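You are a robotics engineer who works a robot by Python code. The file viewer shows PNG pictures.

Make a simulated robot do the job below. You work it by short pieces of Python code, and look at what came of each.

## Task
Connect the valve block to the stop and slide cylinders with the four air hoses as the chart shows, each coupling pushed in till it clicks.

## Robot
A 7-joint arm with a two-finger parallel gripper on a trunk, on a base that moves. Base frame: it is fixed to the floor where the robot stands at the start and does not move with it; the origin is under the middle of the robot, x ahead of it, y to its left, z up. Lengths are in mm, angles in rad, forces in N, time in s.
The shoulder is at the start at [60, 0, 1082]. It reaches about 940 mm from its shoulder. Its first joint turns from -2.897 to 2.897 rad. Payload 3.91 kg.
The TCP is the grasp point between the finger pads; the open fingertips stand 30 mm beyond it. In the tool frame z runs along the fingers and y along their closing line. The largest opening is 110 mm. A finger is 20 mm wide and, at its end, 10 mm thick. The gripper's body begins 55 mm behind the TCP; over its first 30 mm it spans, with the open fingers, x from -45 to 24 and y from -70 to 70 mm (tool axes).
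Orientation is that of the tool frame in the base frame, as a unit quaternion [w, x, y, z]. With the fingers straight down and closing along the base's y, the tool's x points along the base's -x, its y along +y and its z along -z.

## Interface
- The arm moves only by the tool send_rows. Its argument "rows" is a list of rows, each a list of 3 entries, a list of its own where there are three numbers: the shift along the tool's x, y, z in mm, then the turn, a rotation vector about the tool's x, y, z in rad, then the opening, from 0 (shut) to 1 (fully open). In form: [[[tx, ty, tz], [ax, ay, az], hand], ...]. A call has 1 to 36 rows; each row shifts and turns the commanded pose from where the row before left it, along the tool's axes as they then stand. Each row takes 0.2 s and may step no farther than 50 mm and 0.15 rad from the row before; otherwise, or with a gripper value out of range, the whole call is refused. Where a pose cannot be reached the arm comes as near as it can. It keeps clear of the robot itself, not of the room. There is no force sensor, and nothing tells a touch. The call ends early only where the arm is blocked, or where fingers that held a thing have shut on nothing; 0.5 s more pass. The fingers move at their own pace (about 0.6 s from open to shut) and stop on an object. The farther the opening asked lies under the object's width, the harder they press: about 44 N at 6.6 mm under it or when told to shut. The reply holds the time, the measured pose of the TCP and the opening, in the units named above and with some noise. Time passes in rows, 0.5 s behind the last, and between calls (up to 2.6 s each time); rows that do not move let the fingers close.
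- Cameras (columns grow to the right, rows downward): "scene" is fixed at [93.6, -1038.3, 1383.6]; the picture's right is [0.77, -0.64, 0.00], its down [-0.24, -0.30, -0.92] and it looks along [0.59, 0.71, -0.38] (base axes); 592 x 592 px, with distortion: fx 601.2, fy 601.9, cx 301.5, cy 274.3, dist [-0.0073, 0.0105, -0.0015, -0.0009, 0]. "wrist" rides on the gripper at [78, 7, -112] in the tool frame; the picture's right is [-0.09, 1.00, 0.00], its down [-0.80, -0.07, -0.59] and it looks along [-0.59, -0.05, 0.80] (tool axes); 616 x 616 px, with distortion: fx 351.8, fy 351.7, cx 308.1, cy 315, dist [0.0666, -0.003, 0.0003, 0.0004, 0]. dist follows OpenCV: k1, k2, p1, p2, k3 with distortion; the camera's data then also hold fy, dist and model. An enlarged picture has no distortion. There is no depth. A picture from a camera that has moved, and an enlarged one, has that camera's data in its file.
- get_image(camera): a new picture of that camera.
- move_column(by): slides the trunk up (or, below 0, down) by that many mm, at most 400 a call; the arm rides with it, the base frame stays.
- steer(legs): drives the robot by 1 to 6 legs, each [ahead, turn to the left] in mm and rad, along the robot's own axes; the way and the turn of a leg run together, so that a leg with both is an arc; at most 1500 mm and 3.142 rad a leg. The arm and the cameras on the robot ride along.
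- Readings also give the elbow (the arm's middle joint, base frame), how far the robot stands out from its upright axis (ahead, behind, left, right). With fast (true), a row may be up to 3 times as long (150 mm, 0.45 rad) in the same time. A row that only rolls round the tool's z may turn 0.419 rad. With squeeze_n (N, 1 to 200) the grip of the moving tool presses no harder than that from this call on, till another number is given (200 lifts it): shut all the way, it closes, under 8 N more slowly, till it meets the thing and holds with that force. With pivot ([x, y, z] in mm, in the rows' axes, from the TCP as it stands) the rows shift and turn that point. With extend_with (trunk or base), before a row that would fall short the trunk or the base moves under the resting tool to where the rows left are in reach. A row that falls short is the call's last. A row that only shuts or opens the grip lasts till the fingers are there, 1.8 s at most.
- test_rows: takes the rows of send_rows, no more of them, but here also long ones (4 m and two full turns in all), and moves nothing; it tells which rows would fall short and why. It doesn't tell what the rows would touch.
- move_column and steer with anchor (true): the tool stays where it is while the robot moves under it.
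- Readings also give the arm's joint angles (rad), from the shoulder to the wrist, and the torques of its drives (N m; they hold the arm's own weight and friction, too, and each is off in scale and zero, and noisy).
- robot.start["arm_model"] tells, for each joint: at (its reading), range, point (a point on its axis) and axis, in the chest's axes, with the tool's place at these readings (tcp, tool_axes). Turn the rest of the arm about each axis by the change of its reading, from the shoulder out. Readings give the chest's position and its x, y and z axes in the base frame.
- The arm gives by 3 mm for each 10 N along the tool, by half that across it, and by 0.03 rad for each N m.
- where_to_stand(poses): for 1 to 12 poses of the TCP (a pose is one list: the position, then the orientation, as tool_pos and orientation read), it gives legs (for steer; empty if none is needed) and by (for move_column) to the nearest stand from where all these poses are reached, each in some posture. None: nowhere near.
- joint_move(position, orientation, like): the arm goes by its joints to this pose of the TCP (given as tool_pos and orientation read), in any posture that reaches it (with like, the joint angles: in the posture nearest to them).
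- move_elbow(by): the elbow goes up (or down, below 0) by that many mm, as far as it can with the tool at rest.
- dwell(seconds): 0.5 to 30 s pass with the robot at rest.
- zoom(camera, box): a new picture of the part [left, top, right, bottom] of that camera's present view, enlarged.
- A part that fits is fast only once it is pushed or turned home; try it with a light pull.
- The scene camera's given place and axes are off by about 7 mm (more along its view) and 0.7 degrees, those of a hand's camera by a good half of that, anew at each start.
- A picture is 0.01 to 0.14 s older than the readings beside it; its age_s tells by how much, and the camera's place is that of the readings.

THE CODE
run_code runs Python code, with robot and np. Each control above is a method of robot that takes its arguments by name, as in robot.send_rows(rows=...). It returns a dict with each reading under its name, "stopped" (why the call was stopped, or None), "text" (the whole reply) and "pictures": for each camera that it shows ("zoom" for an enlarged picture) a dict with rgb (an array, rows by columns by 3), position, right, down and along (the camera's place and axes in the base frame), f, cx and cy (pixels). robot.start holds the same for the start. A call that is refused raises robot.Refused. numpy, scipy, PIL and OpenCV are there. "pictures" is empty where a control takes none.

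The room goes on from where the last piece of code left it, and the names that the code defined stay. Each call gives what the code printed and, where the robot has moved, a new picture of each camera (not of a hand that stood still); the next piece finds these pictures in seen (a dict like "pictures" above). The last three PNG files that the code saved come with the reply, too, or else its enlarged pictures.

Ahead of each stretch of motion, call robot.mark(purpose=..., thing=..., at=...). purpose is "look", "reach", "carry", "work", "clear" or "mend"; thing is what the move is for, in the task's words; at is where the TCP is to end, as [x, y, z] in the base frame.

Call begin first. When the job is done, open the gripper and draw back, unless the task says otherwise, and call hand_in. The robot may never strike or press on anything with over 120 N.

Request:
begin()

```text
The code runs in /workdir/runs/start0.
time_s: 0.0
tool_pos: [157.3, -293.7, 1213.1]
orientation: [0.0, 0.0, 1.0, 0.001]
gripper_width: 110.1
joint angles: [0.161, -0.351, -0.831, 2.011, -0.262, 1.381, -0.909]
joint torques: [0.02, 0.14, 2.44, -6.98, 0.05, -0.01, -0.02]
elbow: [-48.3, -12.1, 1448.1]
trunk travel left (down, up): [-527.0, 83.0]
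robot x, y, heading: [-3.8, -1.6, -0.002]
stands out: [250.0, 250.0, 258.0, 363.0]
chest position: [-0.5, 0.7, 1081.7]
chest axes: [[1.0, 0.0, 0.0], [0.0, 1.0, 0.0], [0.0, 0.0, 1.0]]
at 0 s; pictures: scene, wrist
```

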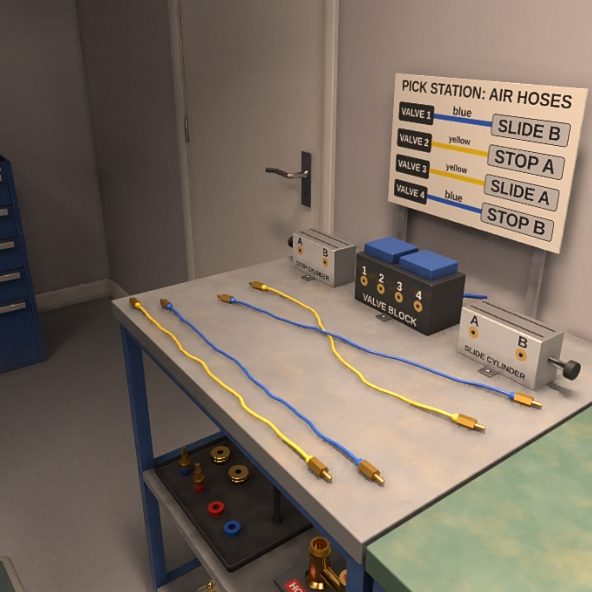

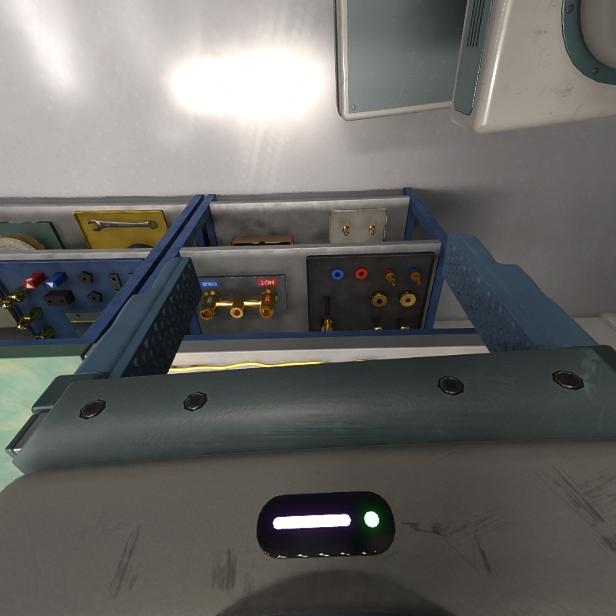

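```python
import json
print({k:v for k,v in robot.start.items() if k not in('pictures',)})
from PIL import Image
def save(p,n): Image.fromarray(p['rgb']).save(n)
z=robot.zoom(camera='scene',box=[380,60,592,272])['pictures']['zoom']; save(z,'a.png')
print({k:v for k,v in z.items() if k!='rgb'}, z['rgb'].shape)
z=robot.zoom(camera='scene',box=[270,190,470,390])['pictures']['zoom']; save(z,'b.png')
z=robot.zoom(camera='scene',box=[420,280,592,452])['pictures']['zoom']; save(z,'c.png')
```

```text
{'stopped': None, 'text': 'time_s: 0.0\ntool_pos: [157.3, -293.7, 1213.1]\norientation: [0.0, 0.0, 1.0, 0.001]\ngripper_width: 110.1\njoint angles: [0.161, -0.351, -0.831, 2.011, -0.262, 1.381, -0.909]\njoint torques: [0.02, 0.14, 2.44, -6.98, 0.05, -0.01, -0.02]\nelbow: [-48.3, -12.1, 1448.1]\ntrunk travel left (down, up): [-527.0, 83.0]\nrobot x, y, heading: [-3.8, -1.6, -0.002]\nstands out: [250.0, 250.0, 258.0, 363.0]\nchest position: [-0.5, 0.7, 1081.7]\nchest axes: [[1.0, 0.0, 0.0], [0.0, 1.0, 0.0], [0.0, 0.0, 1.0]]', 'time_s': 0.0, 'tool_pos': [157.3, -293.7, 1213.1], 'orientation': [0.0, 0.0, 1.0, 0.001], 'gripper_width': 110.1, 'joint angles': [0.161, -0.351, -0.831, 2.011, -0.262, 1.381, -0.909], 'joint torques': [0.02, 0.14, 2.44, -6.98, 0.05, -0.01, -0.02], 'elbow': [-48.3, -12.1, 1448.1], 'trunk travel left (down, up)': [-527.0, 83.0], 'robot x, y, heading': [-3.8, -1.6, -0.002], 'stands out': [250.0, 250.0, 258.0, 363.0], 'chest position': [-0.5, 0.7, 1081.7], 'chest axes': [[1.0, 0.0, 0.0], [0.0, 1.0, 0.0], [0.0, 0.0, 1.0]], 'arm_model': {'at': [0.16109, -0.35168, -0.83095, 2.01044, -0.26197, 1.38021, -0.90967], 'range': [[-2.86234, 2.86234], [-1.46608, 2.05949], [-2.56563, 2.56563], [0.03491, 2.56563], [-2.86234, 2.86234], [-2.00713, 2.00713], [-3.00197, 3.00197]],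 'point': [[60.0, 0.0, -159.9], [60.0, 0.0, 0.1], [21.3, 6.3, 107.1], [-50.0, -10.4, 365.6], [14.0, -108.7, 380.2], [157.5, -293.2, 335.1], [157.5, -293.1, 265.1]], 'axis': [[0.0, 0.0, -1.0], [0.1605, 0.987, 0.0], [-0.3399, 0.0553, 0.9388], [0.7926, 0.5542, 0.2544], [0.6028, -0.7751, -0.1895], [0.7894, 0.6139, 0.0], [0.0, 0.0001, -1.0]], 'slides': [False, False, False, False, False, False, False], 'tcp': [157.5, -293.1, 130.1], 'tool_axes': [[-1.0, 0.0001, 0.0], [0.0001, 1.0, 0.0001], [0.0, 0.0001, -1.0]]}}
{'position': array([   93.6, -1038.3,  1383.6]), 'right': array([ 0.7696, -0.6385,  0.    ]), 'down': array([-0.245 , -0.2952, -0.9235]), 'along': array([ 0.5897,  0.7107, -0.3836]), 'f': 1673.6, 'cx': -218.6, 'cy': 596.6, 'age_s': 0.027} (592, 592, 3)
at 0 s; pictures: a.png, b.png, c.png
```

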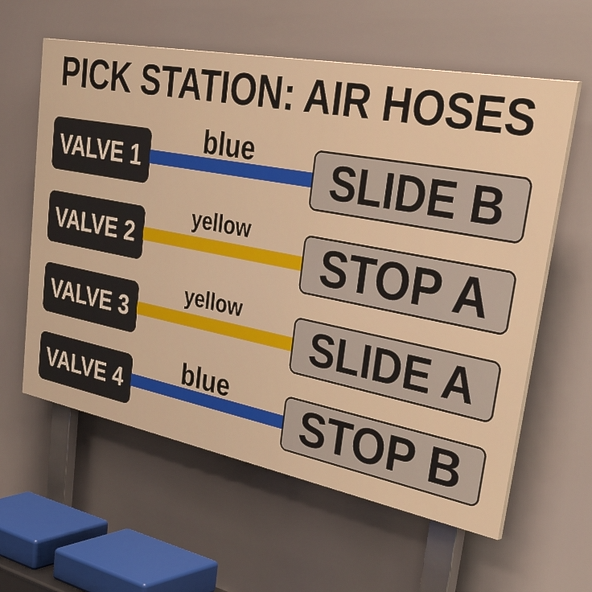

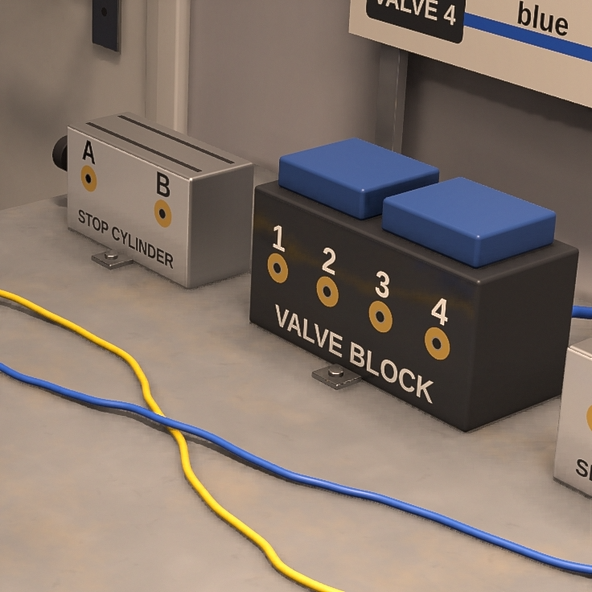

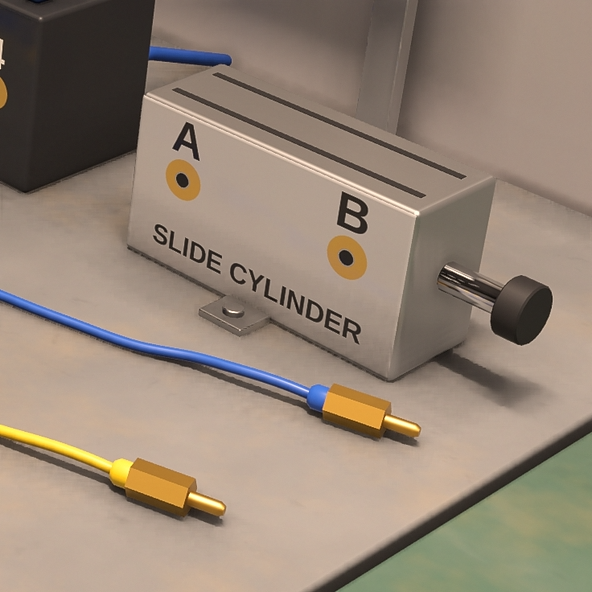

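```python
z=robot.zoom(camera='scene',box=[110,240,290,420])['pictures']['zoom']; save(z,'a.png'); zA=z
z=robot.zoom(camera='scene',box=[295,420,395,520])['pictures']['zoom']; save(z,'b.png'); zB=z
z=robot.zoom(camera='wrist',box=[140,150,480,490])['pictures']['zoom']; save(z,'c.png'); zW=z
for z in (zA,zB,zW): print({k:v for k,v in z.items() if k!='rgb'}, z['rgb'].shape)
print({k:{a:b for a,b in v.items() if a!='rgb'} for k,v in robot.start['pictures'].items()})
```

```text
{'position': array([   93.6, -1038.3,  1383.6]), 'right': array([ 0.7696, -0.6385,  0.    ]), 'down': array([-0.245 , -0.2952, -0.9235]), 'along': array([ 0.5897,  0.7107, -0.3836]), 'f': 1976.0, 'cx': 629.7, 'cy': 112.6, 'age_s': 0.027} (592, 592, 3)
{'position': array([   93.6, -1038.3,  1383.6]), 'right': array([ 0.7696, -0.6385,  0.    ]), 'down': array([-0.245 , -0.2952, -0.9235]), 'along': array([ 0.5897,  0.7107, -0.3836]), 'f': 3545.0, 'cx': 38.2, 'cy': -859.5, 'age_s': 0.027} (592, 592, 3)
{'position': array([  78.8, -285.2, 1323.9]), 'right': array([8.93e-02, 9.96e-01, 4.00e-04]), 'down': array([ 0.8009, -0.0721,  0.5944]), 'along': array([ 0.592 , -0.0528, -0.8042]), 'f': 646.8, 'cx': 304.7, 'cy': 299.2, 'age_s': 0.022} (616, 616, 3)
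{'scene': {'position': array([   93.6, -1038.3,  1383.6]), 'right': array([ 0.7696, -0.6385,  0.    ]), 'down': array([-0.245 , -0.2952, -0.9235]), 'along': array([ 0.5897,  0.7107, -0.3836]), 'f': 601.2, 'cx': 301.5, 'cy': 274.3, 'fy': 601.9, 'dist': array([-0.0073,  0.0105, -0.0015, -0.0009,  0.    ]), 'model': 'radial', 'age_s': 0.027}, 'wrist': {'position': array([  78.8, -285.2, 1323.9]), 'right': array([8.93e-02, 9.96e-01, 4.00e-04]), 'down': array([ 0.8009, -0.0721,  0.5944]), 'along': array([ 0.592 , -0.0528, -0.8042]), 'f': 351.8, 'cx': 308.1, 'cy': 315.0, 'fy': 351.7, 'dist': array([ 0.0666, -0.003 ,  0.0003,  0.0004,  0.    ]), 'model': 'radial', 'age_s': 0.022}}
at 0 s; pictures: a.png, b.png, c.png
```

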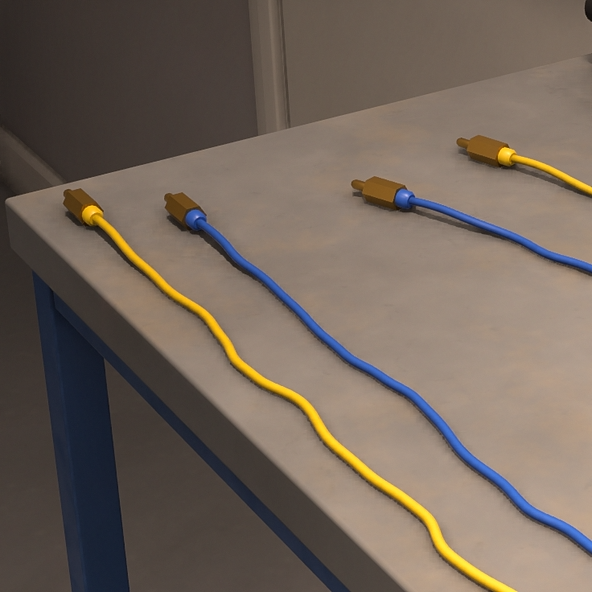

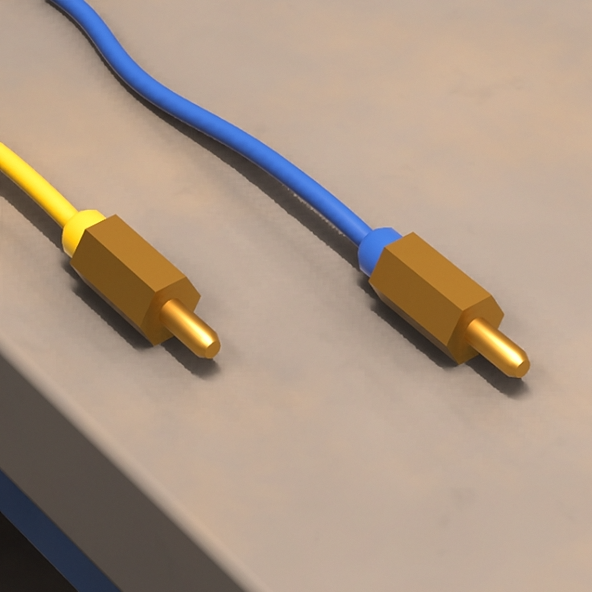

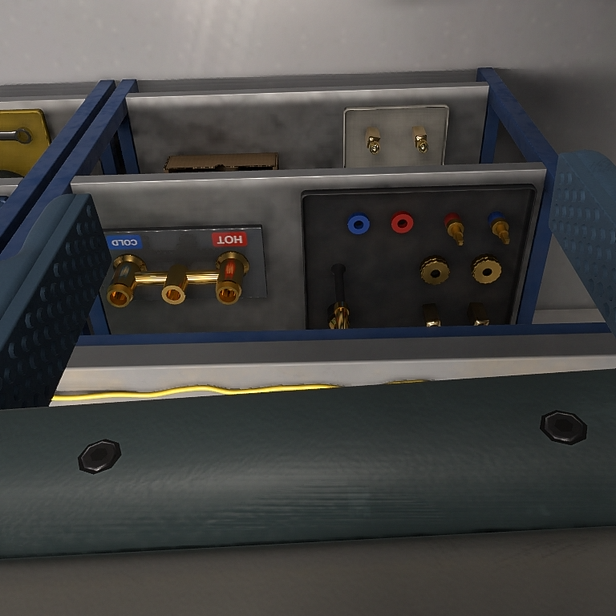

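```python
import cv2
from scipy.spatial.transform import Rotation as Rot
np.set_printoptions(precision=3,suppress=True,linewidth=150)
def ray(p,u,v):
    f=p['f']; fy=p.get('fy',f)
    if 'dist' in p:
        K=np.array([[f,0,p['cx']],[0,fy,p['cy']],[0,0,1.]])
        x,y=cv2.undistortPoints(np.array([[[u,v]]],float),K,np.array(p['dist'],float))[0,0]
    else: x,y=(u-p['cx'])/f,(v-p['cy'])/fy
    d=x*np.array(p['right'])+y*np.array(p['down'])+np.array(p['along'])
    return np.array(p['position'],float),d/np.linalg.norm(d)
def onz(p,u,v,z):
    o,d=ray(p,u,v); return o+d*(z-o[2])/d[2]
def onx(p,u,v,x):
    o,d=ray(p,u,v); return o+d*(x-o[0])/d[0]
def proj(p,X):
    X=np.array(X,float)-p['position']; x=X@p['right']/(X@p['along']); y=X@p['down']/(X@p['along'])
    if 'dist' in p:
        k1,k2,p1,p2,k3=p['dist']; r2=x*x+y*y; s=1+k1*r2+k2*r2*r2+k3*r2**3
        x,y=x*s+2*p1*x*y+p2*(r2+2*x*x), y*s+p1*(r2+2*y*y)+2*p2*x*y
    return np.array([p['cx']+p['f']*x,p['cy']+p.get('fy',p['f'])*y])
def tri(rays):
    A=np.zeros((3,3));b=np.zeros(3)
    for o,d in rays:
        M=np.eye(3)-np.outer(d,d);A+=M;b+=M@o
    X=np.linalg.solve(A,b)
    return X,[np.linalg.norm(np.cross(X-o,d)) for o,d in rays]
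S0=robot.start['pictures']['scene'];W0=robot.start['pictures']['wrist']
# rings on the shelf
print(tri([ray(S0,232.5,527),ray(zW,358,224)]),tri([ray(S0,216,508),ray(zW,402,223)]))
o,d1=ray(zW,70,368);_,d2=ray(zW,600,355);n=np.cross(d1,d2)
for uv in [(112,301),(363,542)]:
    s,d=ray(S0,*uv); print(s+d*((o-s)@n)/(d@n))
z=robot.zoom(camera='wrist',box=[160,300,280,420])['pictures']['zoom']; save(z,'a.png'); zW1=z
z=robot.zoom(camera='wrist',box=[380,290,500,410])['pictures']['zoom']; save(z,'b.png'); zW2=z
z=robot.zoom(camera='scene',box=[310,480,422,592])['pictures']['zoom']; save(z,'c.png'); zS1=z
```

```text
(array([ 573.87 , -248.39 ,  461.333]), [np.float64(4.305053913550329), np.float64(4.305053913550218)]) (array([ 578.018, -181.566,  459.589]), [np.float64(5.278602652831986), np.float64(5.278602652832004)])
[475.413 -17.666 901.313]
[ 425.883 -733.389  911.002]
at 0 s; pictures: a.png, b.png, c.png
```

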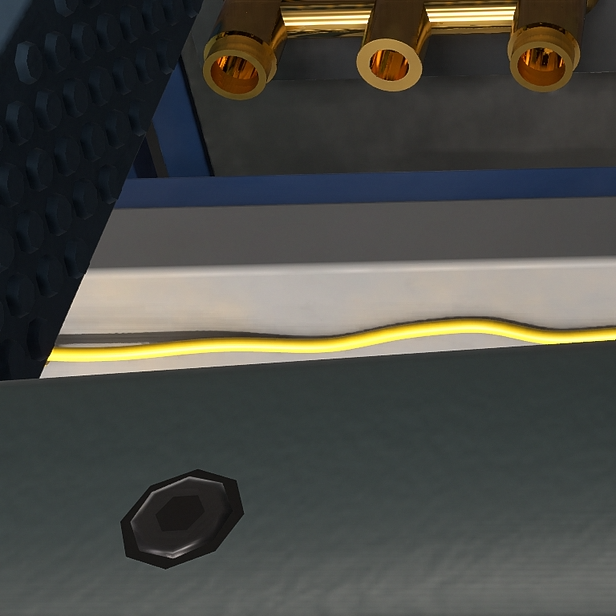

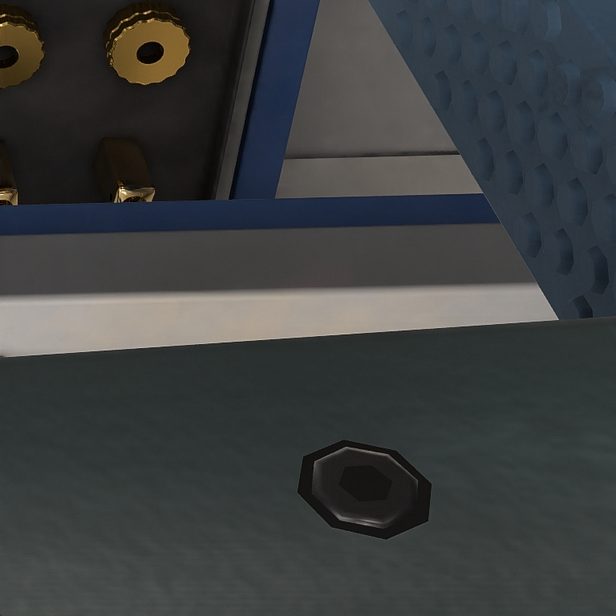

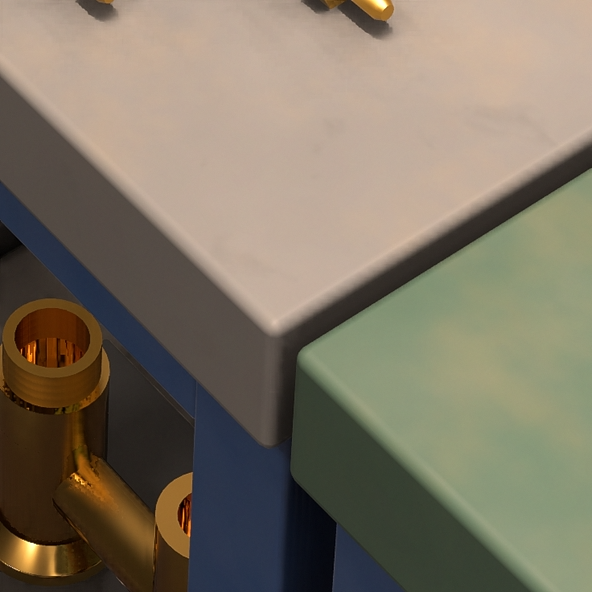

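```python
ZT=906
def projN(p,X):
    X=np.asarray(X,float)-p['position']; w=X@p['along']; x=X@p['right']/w; y=X@p['down']/w
    if 'dist' in p:
        k1,k2,p1,p2,k3=p['dist']; r2=x*x+y*y; s=1+k1*r2+k2*r2*r2+k3*r2**3
        x,y=x*s+2*p1*x*y+p2*(r2+2*x*x), y*s+p1*(r2+2*y*y)+2*p2*x*y
    return np.stack([p['cx']+p['f']*x,p['cy']+p.get('fy',p['f'])*y],-1)
def topdown(p,z,xr=(400,1000),yr=(-780,20),s=1.4):
    ys=np.arange(yr[1],yr[0],-1/s);xs=np.arange(xr[1],xr[0],-1/s)
    X=np.stack(list(np.meshgrid(xs,ys,indexing='ij'))+[np.full((len(xs),len(ys)),z)],-1)
    uv=projN(p,X).astype(np.float32)
    im=cv2.remap(p['rgb'],uv[...,0],uv[...,1],cv2.INTER_CUBIC)
    for x in range(int(np.ceil(xr[0]/100))*100,int(xr[1]),100):
        r=int((xr[1]-x)*s);cv2.line(im,(0,r),(im.shape[1],r),(255,255,255),1);cv2.putText(im,str(x),(2,r-2),0,.45,(255,255,0),1)
    for y in range(int(np.ceil(yr[0]/100))*100,int(yr[1]),100):
        c=int((yr[1]-y)*s);cv2.line(im,(c,0),(c,im.shape[0]),(255,255,255),1);cv2.putText(im,str(y),(c+2,12),0,.45,(255,255,0),1)
    return im
Image.fromarray(topdown(S0,ZT+3)).save('a.png')
zV=robot.zoom(camera='scene',box=[345,235,450,340])['pictures']['zoom']; save(zV,'b.png')
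zSt=robot.zoom(camera='scene',box=[270,210,370,310])['pictures']['zoom']; save(zSt,'c.png')
zSl=robot.zoom(camera='scene',box=[450,295,565,410])['pictures']['zoom']
```

```text
at 0 s; pictures: a.png, b.png, c.png
```

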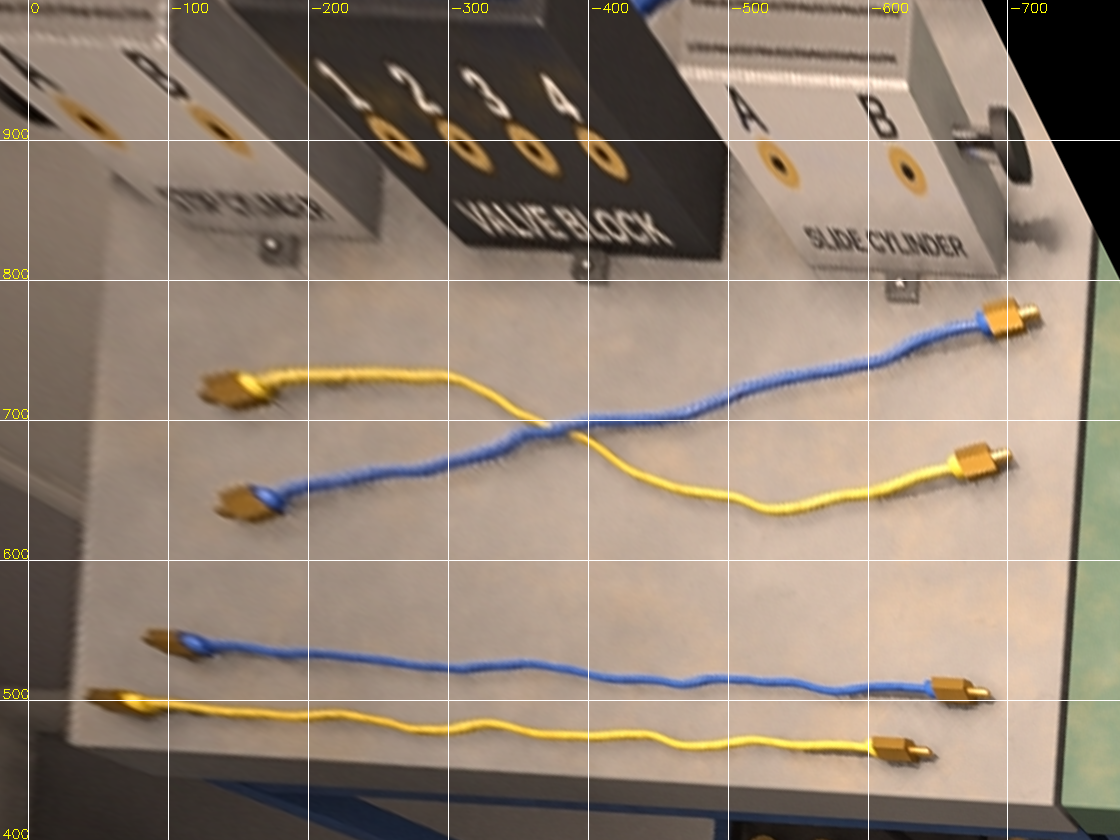

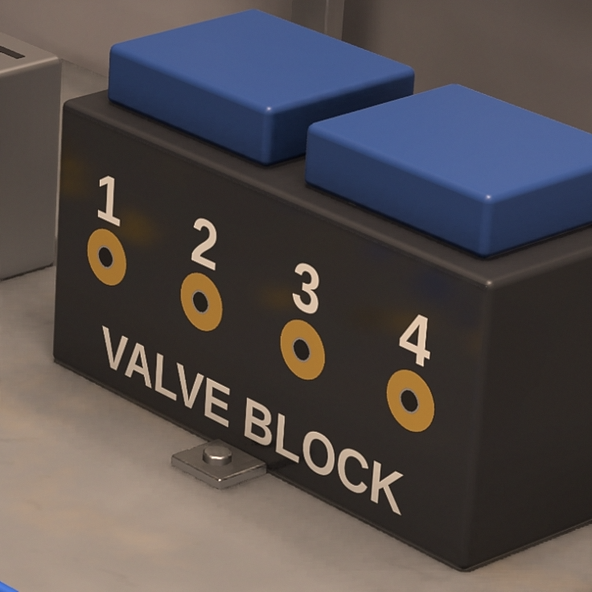

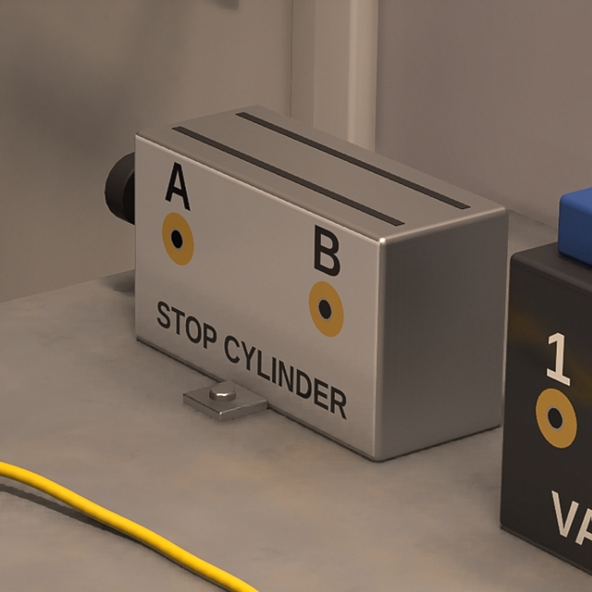

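```python
save(zSl,'a.png')
zC1=robot.zoom(camera='scene',box=[445,360,550,465])['pictures']['zoom']; save(zC1,'b.png')
zC2=robot.zoom(camera='scene',box=[195,245,295,345])['pictures']['zoom']; save(zC2,'c.png')
```

```text
at 0 s; pictures: a.png, b.png, c.png
```

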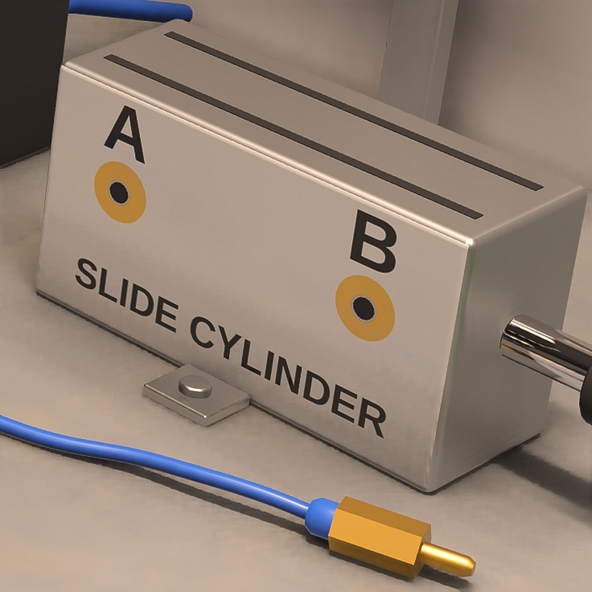

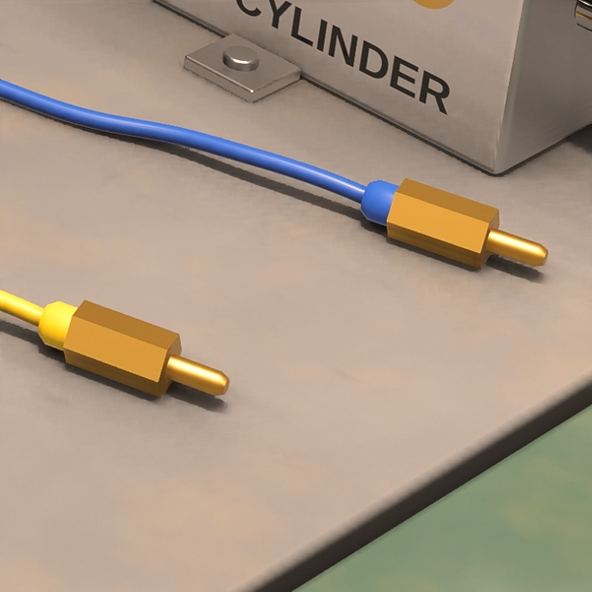

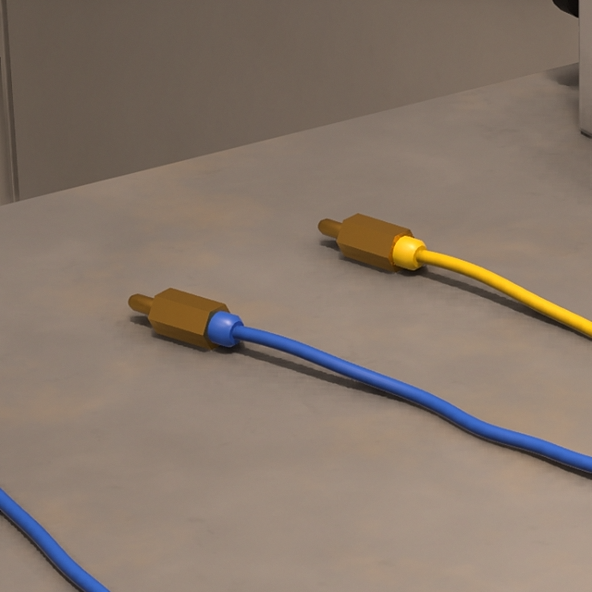

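```python
B=[onz(zSt,136,340,ZT),onz(zSt,376,462,ZT),onz(zV,53,360,ZT),onz(zV,464,572,ZT),onz(zSl,35,292,ZT),onz(zSl,428,494,ZT)]
B=np.array(B);print(B)
c=np.polyfit(B[:,1],B[:,0],1);print(c,np.degrees(np.arctan(c[0])))
nF=np.array([1,-c[0],0]);dF=c[1]/np.linalg.norm(nF);nF/=np.linalg.norm(nF)
def onpl(p,u,v,n,dd):
    o,d=ray(p,u,v);return o+d*(dd-o@n)/(d@n)
portpx={'StA':(zSt,177,239),'StB':(zSt,325,309),'V1':(zV,105.5,257),'V2':(zV,200,301.5),'V3':(zV,302,349.5),'V4':(zV,409.5,400.5),'SlA':(zSl,119,192.5),'SlB':(zSl,364,308)}
P0={k:onpl(*v,nF,dF) for k,v in portpx.items()}
for k in P0: print(k,P0[k])
print('tops',onpl(zV,490,285,nF,dF),onpl(zSl,470,243,nF,dF),onpl(zV,490,197,nF,dF+10))
print('ring',onpl(zSl,366,274,nF,dF),onpl(zSl,364,342,nF,dF),onpl(zSl,364,296,nF,dF),onpl(zSl,364,320,nF,dF))
zc=ZT+7.5
for n,p,pts in [('Y1R',zB,[(213,349),(165,312),(90,243),(72,221)]),('B1R',zB,[(522,368),(475,331),(392,263),(367,240)]),('B2R',zC1,[(545,257),(490,240),(396,203),(365,195)]),('Y2R',zC1,[(226,385),(170,367),(73,328),(42,317)]),('B2L',zC2,[(130,300),(160,308),(218,327),(238,332)]),('Y2L',zC2,[(320,225),(347,233),(402,251),(421,256)]),('Y1L',zA,[(66,191),(72,198),(88,212),(97,219)]),('B1L',zA,[(166,195),(174,201),(191,216),(200,223)])]:
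    Q=np.array([onz(p,*uv,zc) for uv in pts]);d=Q[0]-Q[3]
    print(n,(Q[1]+Q[2])/2,np.linalg.norm(np.diff(Q,axis=0),axis=1),np.degrees(np.arctan2(d[1],d[0])))
print(np.linalg.norm(onz(zB,430,300,zc)-zB['position'])/3545)
```

```text
[[ 838.041 -112.823  906.   ]
 [ 831.143 -247.996  906.   ]
 [ 827.285 -310.375  906.   ]
 [ 816.567 -493.97   906.   ]
 [ 812.624 -556.409  906.   ]
 [ 804.945 -693.789  906.   ]]
[  0.058 844.995] 3.302310071261755
StA [ 837.077 -137.233  951.882]
StB [ 832.284 -220.306  951.852]
V1 [ 825.719 -334.072  951.752]
V2 [ 823.163 -378.375  951.803]
V3 [ 820.571 -423.296  951.865]
V4 [ 818.009 -467.693  951.797]
SlA [ 811.406 -582.132  951.628]
SlB [ 806.565 -666.035  951.715]
tops [ 816.492 -493.994  998.276] [ 804.993 -693.276  984.32 ] [ 827.131 -483.199 1019.114]
ring [ 806.624 -665.011  961.973] [ 806.471 -667.661  941.665] [ 806.598 -665.463  955.247] [ 806.532 -666.608  948.175]
Y1R [ 460.473 -623.266  913.5  ] [13.455 24.351  7.417] -93.78639748762426
B1R [ 502.423 -665.295  913.5  ] [12.675 23.839  8.004] -93.71551344993583
B2R [ 766.01  -701.474  913.5  ] [12.708 23.377  7.329] -76.616582818326
Y2R [ 664.367 -682.11   913.5  ] [12.665 23.534  7.469] -75.27811579709291
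B2L [ 634.367 -169.672  913.5  ] [11.916 24.365  7.565] 107.24272138169917
Y2L [ 713.858 -158.918  913.5  ] [11.59  24.126  7.6  ] 104.27035506651426
Y1L [494.714 -74.935 913.5  ] [11.027 22.799 11.478] 86.3972668449857
B1L [ 536.514 -115.52   913.5  ] [10.09  23.673 11.129] 86.4182197161167
0.2046049606734462
at 0 s; pictures: none, as the robot has not moved
```

```python
def Rtool(head,tilt=0.):
    # head: heading of the pin (tool -x), tilt: fingers lean forward
    h=np.radians(head);t=np.radians(tilt)
    f=np.array([np.cos(h),np.sin(h),0]);up=np.array([0,0,1.])
    z=f*np.sin(t)-up*np.cos(t);x=-(f*np.cos(t)+up*np.sin(t));y=np.cross(z,x)
    return np.stack([x,y,z],1)
def q_of(R): q=Rot.from_matrix(R).as_quat();return [float(q[3]),*map(float,q[:3])]
def R_of(q): return Rot.from_quat([q[1],q[2],q[3],q[0]]).as_matrix()
C0={'Y1R':(460.5,-623.3,-93.8),'B1R':(502.4,-665.3,-93.7),'B2R':(766,-701.5,-76.6),'Y2R':(664.4,-682.1,-75.3),'B2L':(634.4,-169.7,107.2),'Y2L':(713.9,-158.9,104.3),'Y1L':(494.7,-74.9,86.4),'B1L':(536.5,-115.5,86.4)}
poses=[[c[0],c[1],ZT+32]+q_of(Rtool(c[2],0 if k=='B2R' else 15)) for k,c in C0.items()]
poses+=[list(map(float,P0[k]-nF*15+[0,0,22]))+q_of(Rtool(-3.3,0 if k=='SlB' else 15)) for k in('StA','V2','SlB')]
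r=robot.where_to_stand(poses=poses);print(r['text'])
AM=robot.start['arm_model']
def fk(q):
    R=np.eye(3);t=np.zeros(3);pts=[]
    for i in range(7):
        a=np.array(AM['axis'][i]);a=a/np.linalg.norm(a);p=np.array(AM['point'][i])
        pts.append(R@p+t)
        Ri=Rot.from_rotvec(a*(q[i]-AM['at'][i])).as_matrix()
        t=R@(p-Ri@p)+t;R=R@Ri
    return R@np.array(AM['tcp'])+t,R@np.array(AM['tool_axes']).T,np.array(pts)
print(fk(np.zeros(7)))
from scipy.optimize import least_squares
lo,hi=np.array(AM['range']).T
def ik(p,R,base,q0):
    Rb=Rot.from_euler('z',base[3]).as_matrix();pc=Rb.T@(np.array(p)-base[:3]);Rc=Rb.T@R
    def f(q):
        a,b,_=fk(q);return np.r_[a-pc,300*Rot.from_matrix(b@Rc.T).as_rotvec(),1*q[2]]
    s=least_squares(f,q0,bounds=(lo,hi));return s.x,np.linalg.norm(s.fun[:6])
for base in ([110,-400,1082,-0.058],[70,-400,1082,-0.058]):
    print(base)
    for p in poses: print(np.round(p[:3]),*ik(p[:3],R_of(p[3:]),np.array(base),[0,.7,0,1.3,0,1.2,0]))
```

```text
legs: [[0.0, -1.25], [474.3, 0.0], [0.0, 1.25]]
by: 0.0
(array([ 60.243,  -0.006, 935.108]), array([[ 1.,  0.,  0.],
       [-0.,  1.,  0.],
       [-0., -0.,  1.]]), array([[  60.   ,    0.   , -159.9  ],
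       [  60.   ,    0.   ,    0.1  ],
       [  60.049,    0.007,  114.058],
       [  97.878,   -0.013,  380.054],
       [  60.11 ,   -0.053,  492.061],
       [  60.136,   -0.051,  730.108],
       [  60.221,    0.007,  800.108]]))
[110, -400, 1082, -0.058]
[ 460. -623.  938.] [ 0.458  0.304 -0.     2.38  -0.621  0.412  1.688] 3.4908952904757064e-12
[ 502. -665.  938.] [ 0.498  0.402 -0.     2.2   -0.528  0.47   1.544] 1.0451224266228523e-11
[ 766. -702.  938.] [ 0.406  0.975 -0.     1.053 -0.     1.113  0.873] 5.834583342809021e-13
[ 664. -682.  938.] [ 0.383  0.654 -0.     1.717 -0.344  0.629  1.138] 3.318115702161178e-13
[ 634. -170.  938.] [-0.422  0.617  0.     1.788  0.385  0.757 -1.791] 1.9293140832270867e-13
[ 714. -159.  938.] [-0.392  0.777  0.     1.472  0.336  0.898 -1.698] 2.7363755440357186e-13
[495. -75. 938.] [-0.767  0.45   0.     2.109  0.454  0.437 -1.198] 2.4796526922820576e-13
[ 536. -116.  938.] [-0.632  0.467  0.     2.078  0.464  0.483 -1.335] 8.406049465183717e-13
[ 822. -136.  974.] [-0.482  0.913  0.     1.091 -0.152  0.91   0.561] 5.315332124044204e-13
[ 808. -378.  974.] [-0.108  0.718  0.     1.468 -0.043  0.695  0.137] 2.6936619375320645e-13
[ 792. -665.  974.] [ 0.34   0.965 -0.     0.968 -0.     1.209 -0.341] 3.3730754699266397e-13
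[70, -400, 1082, -0.058]
[ 460. -623.  938.] [ 0.405  0.364 -0.     2.271 -0.559  0.467  1.671] 2.2285405096337574e-12
[ 502. -665.  938.] [ 0.449  0.462 -0.     2.087 -0.482  0.529  1.539] 9.821316379989175e-13
[ 766. -702.  938.] [ 0.38   1.116 -0.     0.769 -0.     1.257  0.899] 3.363061472887309e-13
[ 664. -682.  938.] [ 0.353  0.73  -0.     1.566 -0.319  0.706  1.132] 2.0147235990499245e-13
[ 634. -170.  938.] [-0.396  0.693  0.     1.638  0.357  0.832 -1.778] 3.4707080882316745e-13
[ 714. -159.  938.] [-0.371  0.871  0.     1.285  0.314  0.992 -1.681] 2.6289357746498727e-13
[495. -75. 938.] [-0.709  0.506  0.     2.003  0.423  0.496 -1.217] 1.0096163041021118e-12
[ 536. -116.  938.] [-0.586  0.528  0.     1.961  0.427  0.545 -1.335] 2.3036759310573165e-13
[ 822. -136.  974.] [-0.458  1.049  0.     0.819 -0.133  1.041  0.511] 2.6960022121198597e-13
[ 808. -378.  974.] [-0.104  0.82   0.     1.272 -0.038  0.789  0.127] 4.699500613153396e-13
[ 792. -665.  974.] [ 0.319  1.137 -0.     0.622 -0.     1.382 -0.319] 4.2304390063319506e-13
at 0 s; pictures: scene, wrist
```

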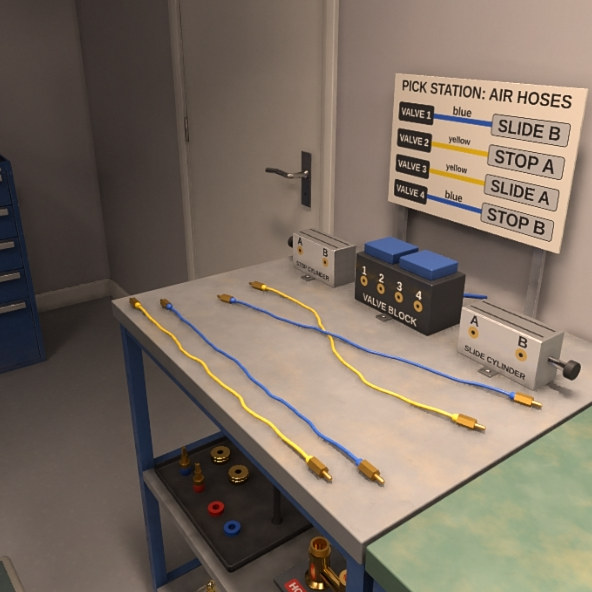

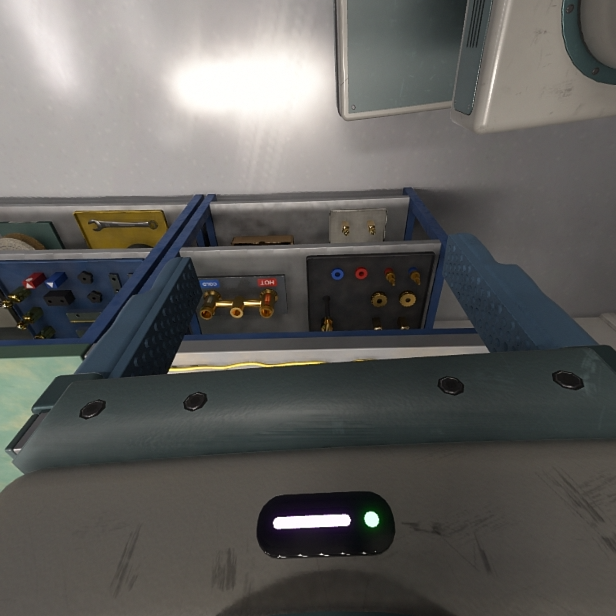

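```python
robot.mark(purpose='reach',thing='blue air hose',at=[265,-722,1213])
r=robot.steer(legs=[[0,-1.627],[262,0],[235.6,1.571]]);print(r['text']);last=r
```

```text
time_s: 9.6
tool_pos: [227.6, -747.4, 1212.5]
orientation: [0.0, 0.062, 0.998, 0.0]
gripper_width: 110.1
joint angles: [0.162, -0.351, -0.831, 2.009, -0.262, 1.382, -0.909]
joint torques: [0.33, -0.28, 2.1, -7.08, 0.04, 0.02, -0.09]
elbow: [55.2, -441.9, 1447.1]
trunk travel left (down, up): [-527.0, 83.0]
robot x, y, heading: [104.4, -433.5, -0.128]
stands out: [258.0, 250.0, 258.0, 363.0]
chest position: [108.2, -436.8, 1082.3]
chest axes: [[0.9922, -0.1246, 0.0], [0.1246, 0.9922, 0.0], [0.0, 0.0, 1.0]]
cut short: leg 3
at 10 s; pictures: scene, wrist
```

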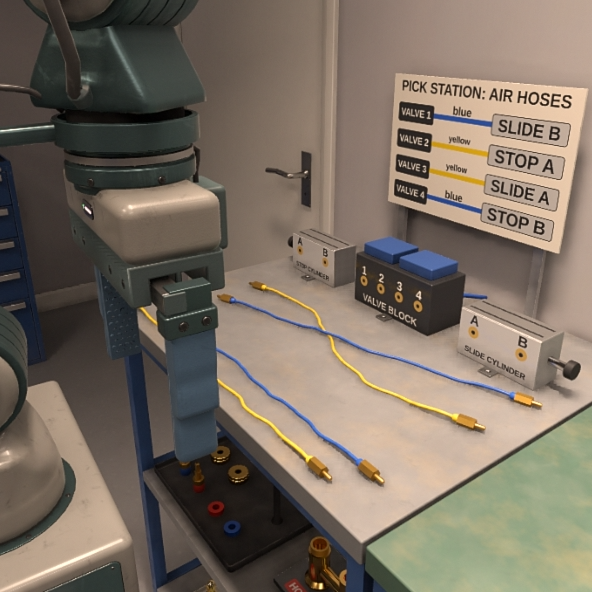

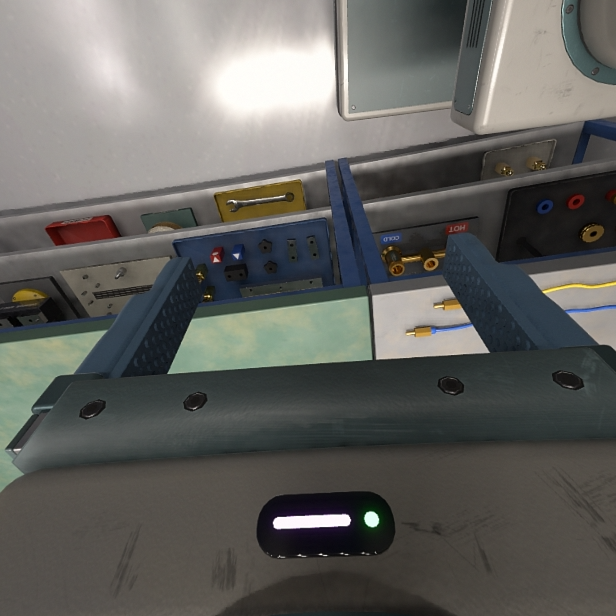

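```python
print(r['stopped'],[k for k in r])
def zoom(cam,box):
    rr=robot.zoom(camera=cam,box=[float(b) for b in box]);z=rr['pictures']['zoom'];z['read']={k:v for k,v in rr.items() if k!='pictures'};return z
zF=zoom('scene',[70,240,300,470]);save(zF,'a.png')
zW3=zoom('wrist',[360,260,463,363]);save(zW3,'b.png')
print(zW3['read'])
print({k:v for k,v in zW3.items() if k not in('rgb','read')})
```

```text
None ['stopped', 'text', 'time_s', 'tool_pos', 'orientation', 'gripper_width', 'joint angles', 'joint torques', 'elbow', 'trunk travel left (down, up)', 'robot x, y, heading', 'stands out', 'chest position', 'chest axes', 'cut short', 'pictures']
{'stopped': None, 'text': '6.00 times; it has an f, cx and cy of its own', '6.00 times; it has an f, cx and cy of its own': ''}
{'position': array([ 149.9, -729.4, 1323.4]), 'right': array([ 0.211,  0.978, -0.003]), 'down': array([ 0.786, -0.168,  0.596]), 'along': array([ 0.582, -0.128, -0.803]), 'f': 2110.0, 'cx': -305.9, 'cy': 328.7, 'age_s': 0.03}
at 10 s; pictures: a.png, b.png
```

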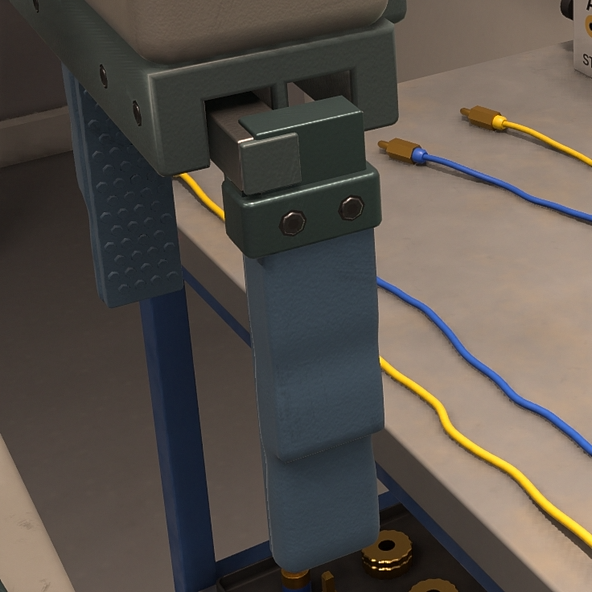

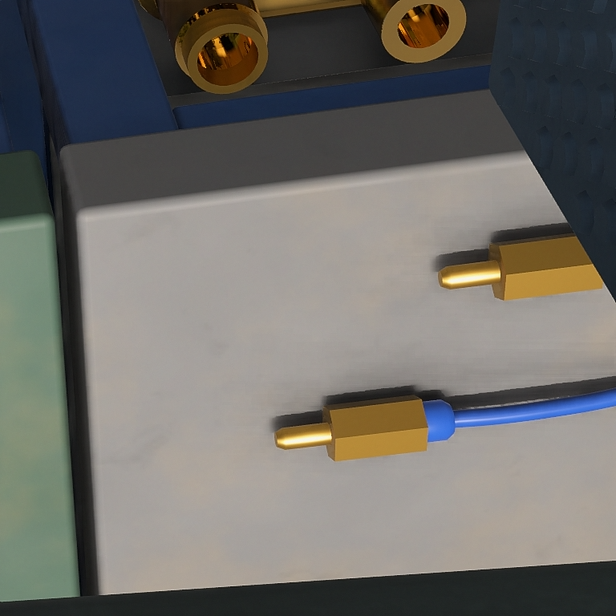

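```python
g=robot.get_image(camera='wrist');print({k:v for k,v in g.items() if k!='pictures'})
Ps=[];Rs=[]
for i in range(12):
    p=robot.get_image(camera='wrist')['pictures']['wrist'];Ps.append(p['position']);Rs.append(np.stack([p['right'],p['down'],p['along']],1))
Ps=np.array(Ps);print(Ps.mean(0),Ps.std(0));Rm=Rot.from_matrix(Rs).mean();print(((Rot.from_matrix(Rs)*Rm.inv()).as_rotvec()*1000).std(0))
print(tri([ray(zS1,273,333),ray(zW3,82,214)]))
print(tri([ray(zB,522,368),ray(zW3,277,438)]))
print(tri([ray(zB,213,349),ray(zW3,441,278)]))
```

```text
{'stopped': None, 'text': 'taken', 'taken': ''}
[ 149.9 -729.4 1323.4] [0. 0. 0.]
[0. 0. 0.]
(array([ 469.073, -695.147,  853.861]), [np.float64(4.2592169282541095), np.float64(4.259216928254036)])
(array([ 550.388, -650.202,  862.602]), [np.float64(3.8004169907953904), np.float64(3.8004169907953096)])
(array([ 504.19 , -604.75 ,  862.469]), [np.float64(3.6192738118324157), np.float64(3.619273811832297)])
at 10 s; pictures: none, as the robot has not moved
```

```python
W1=r['pictures']['wrist'];r1=r
zW4=zoom('wrist',[476,180,616,320]);save(zW4,'a.png')
Image.fromarray(cv2.resize(S0['rgb'][430:550,160:280],None,fx=6,fy=6,interpolation=cv2.INTER_CUBIC)).save('b.png')
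Image.fromarray(cv2.resize(zW['rgb'][200:420,100:520],None,fx=3,fy=3,interpolation=cv2.INTER_CUBIC)).save('c.png')
```

```text
Traceback (most recent call last):
  File "code11", line 1, in <module>
    W1=r['pictures']['wrist'];r1=r
       ~~~~~~~~~~~~~^^^^^^^^^
KeyError: 'wrist'
at 10 s; pictures: none, as the robot has not moved
```

```python
W1=seen['wrist'];r1=r
zW4=zoom('wrist',[476,180,616,320]);save(zW4,'a.png')
Image.fromarray(cv2.resize(S0['rgb'][430:550,160:280],None,fx=6,fy=6,interpolation=cv2.INTER_CUBIC)).save('b.png')
Image.fromarray(cv2.resize(zW['rgb'][200:420,100:520],None,fx=3,fy=3,interpolation=cv2.INTER_CUBIC)).save('c.png')
```

```text
at 10 s; pictures: a.png, b.png, c.png
```

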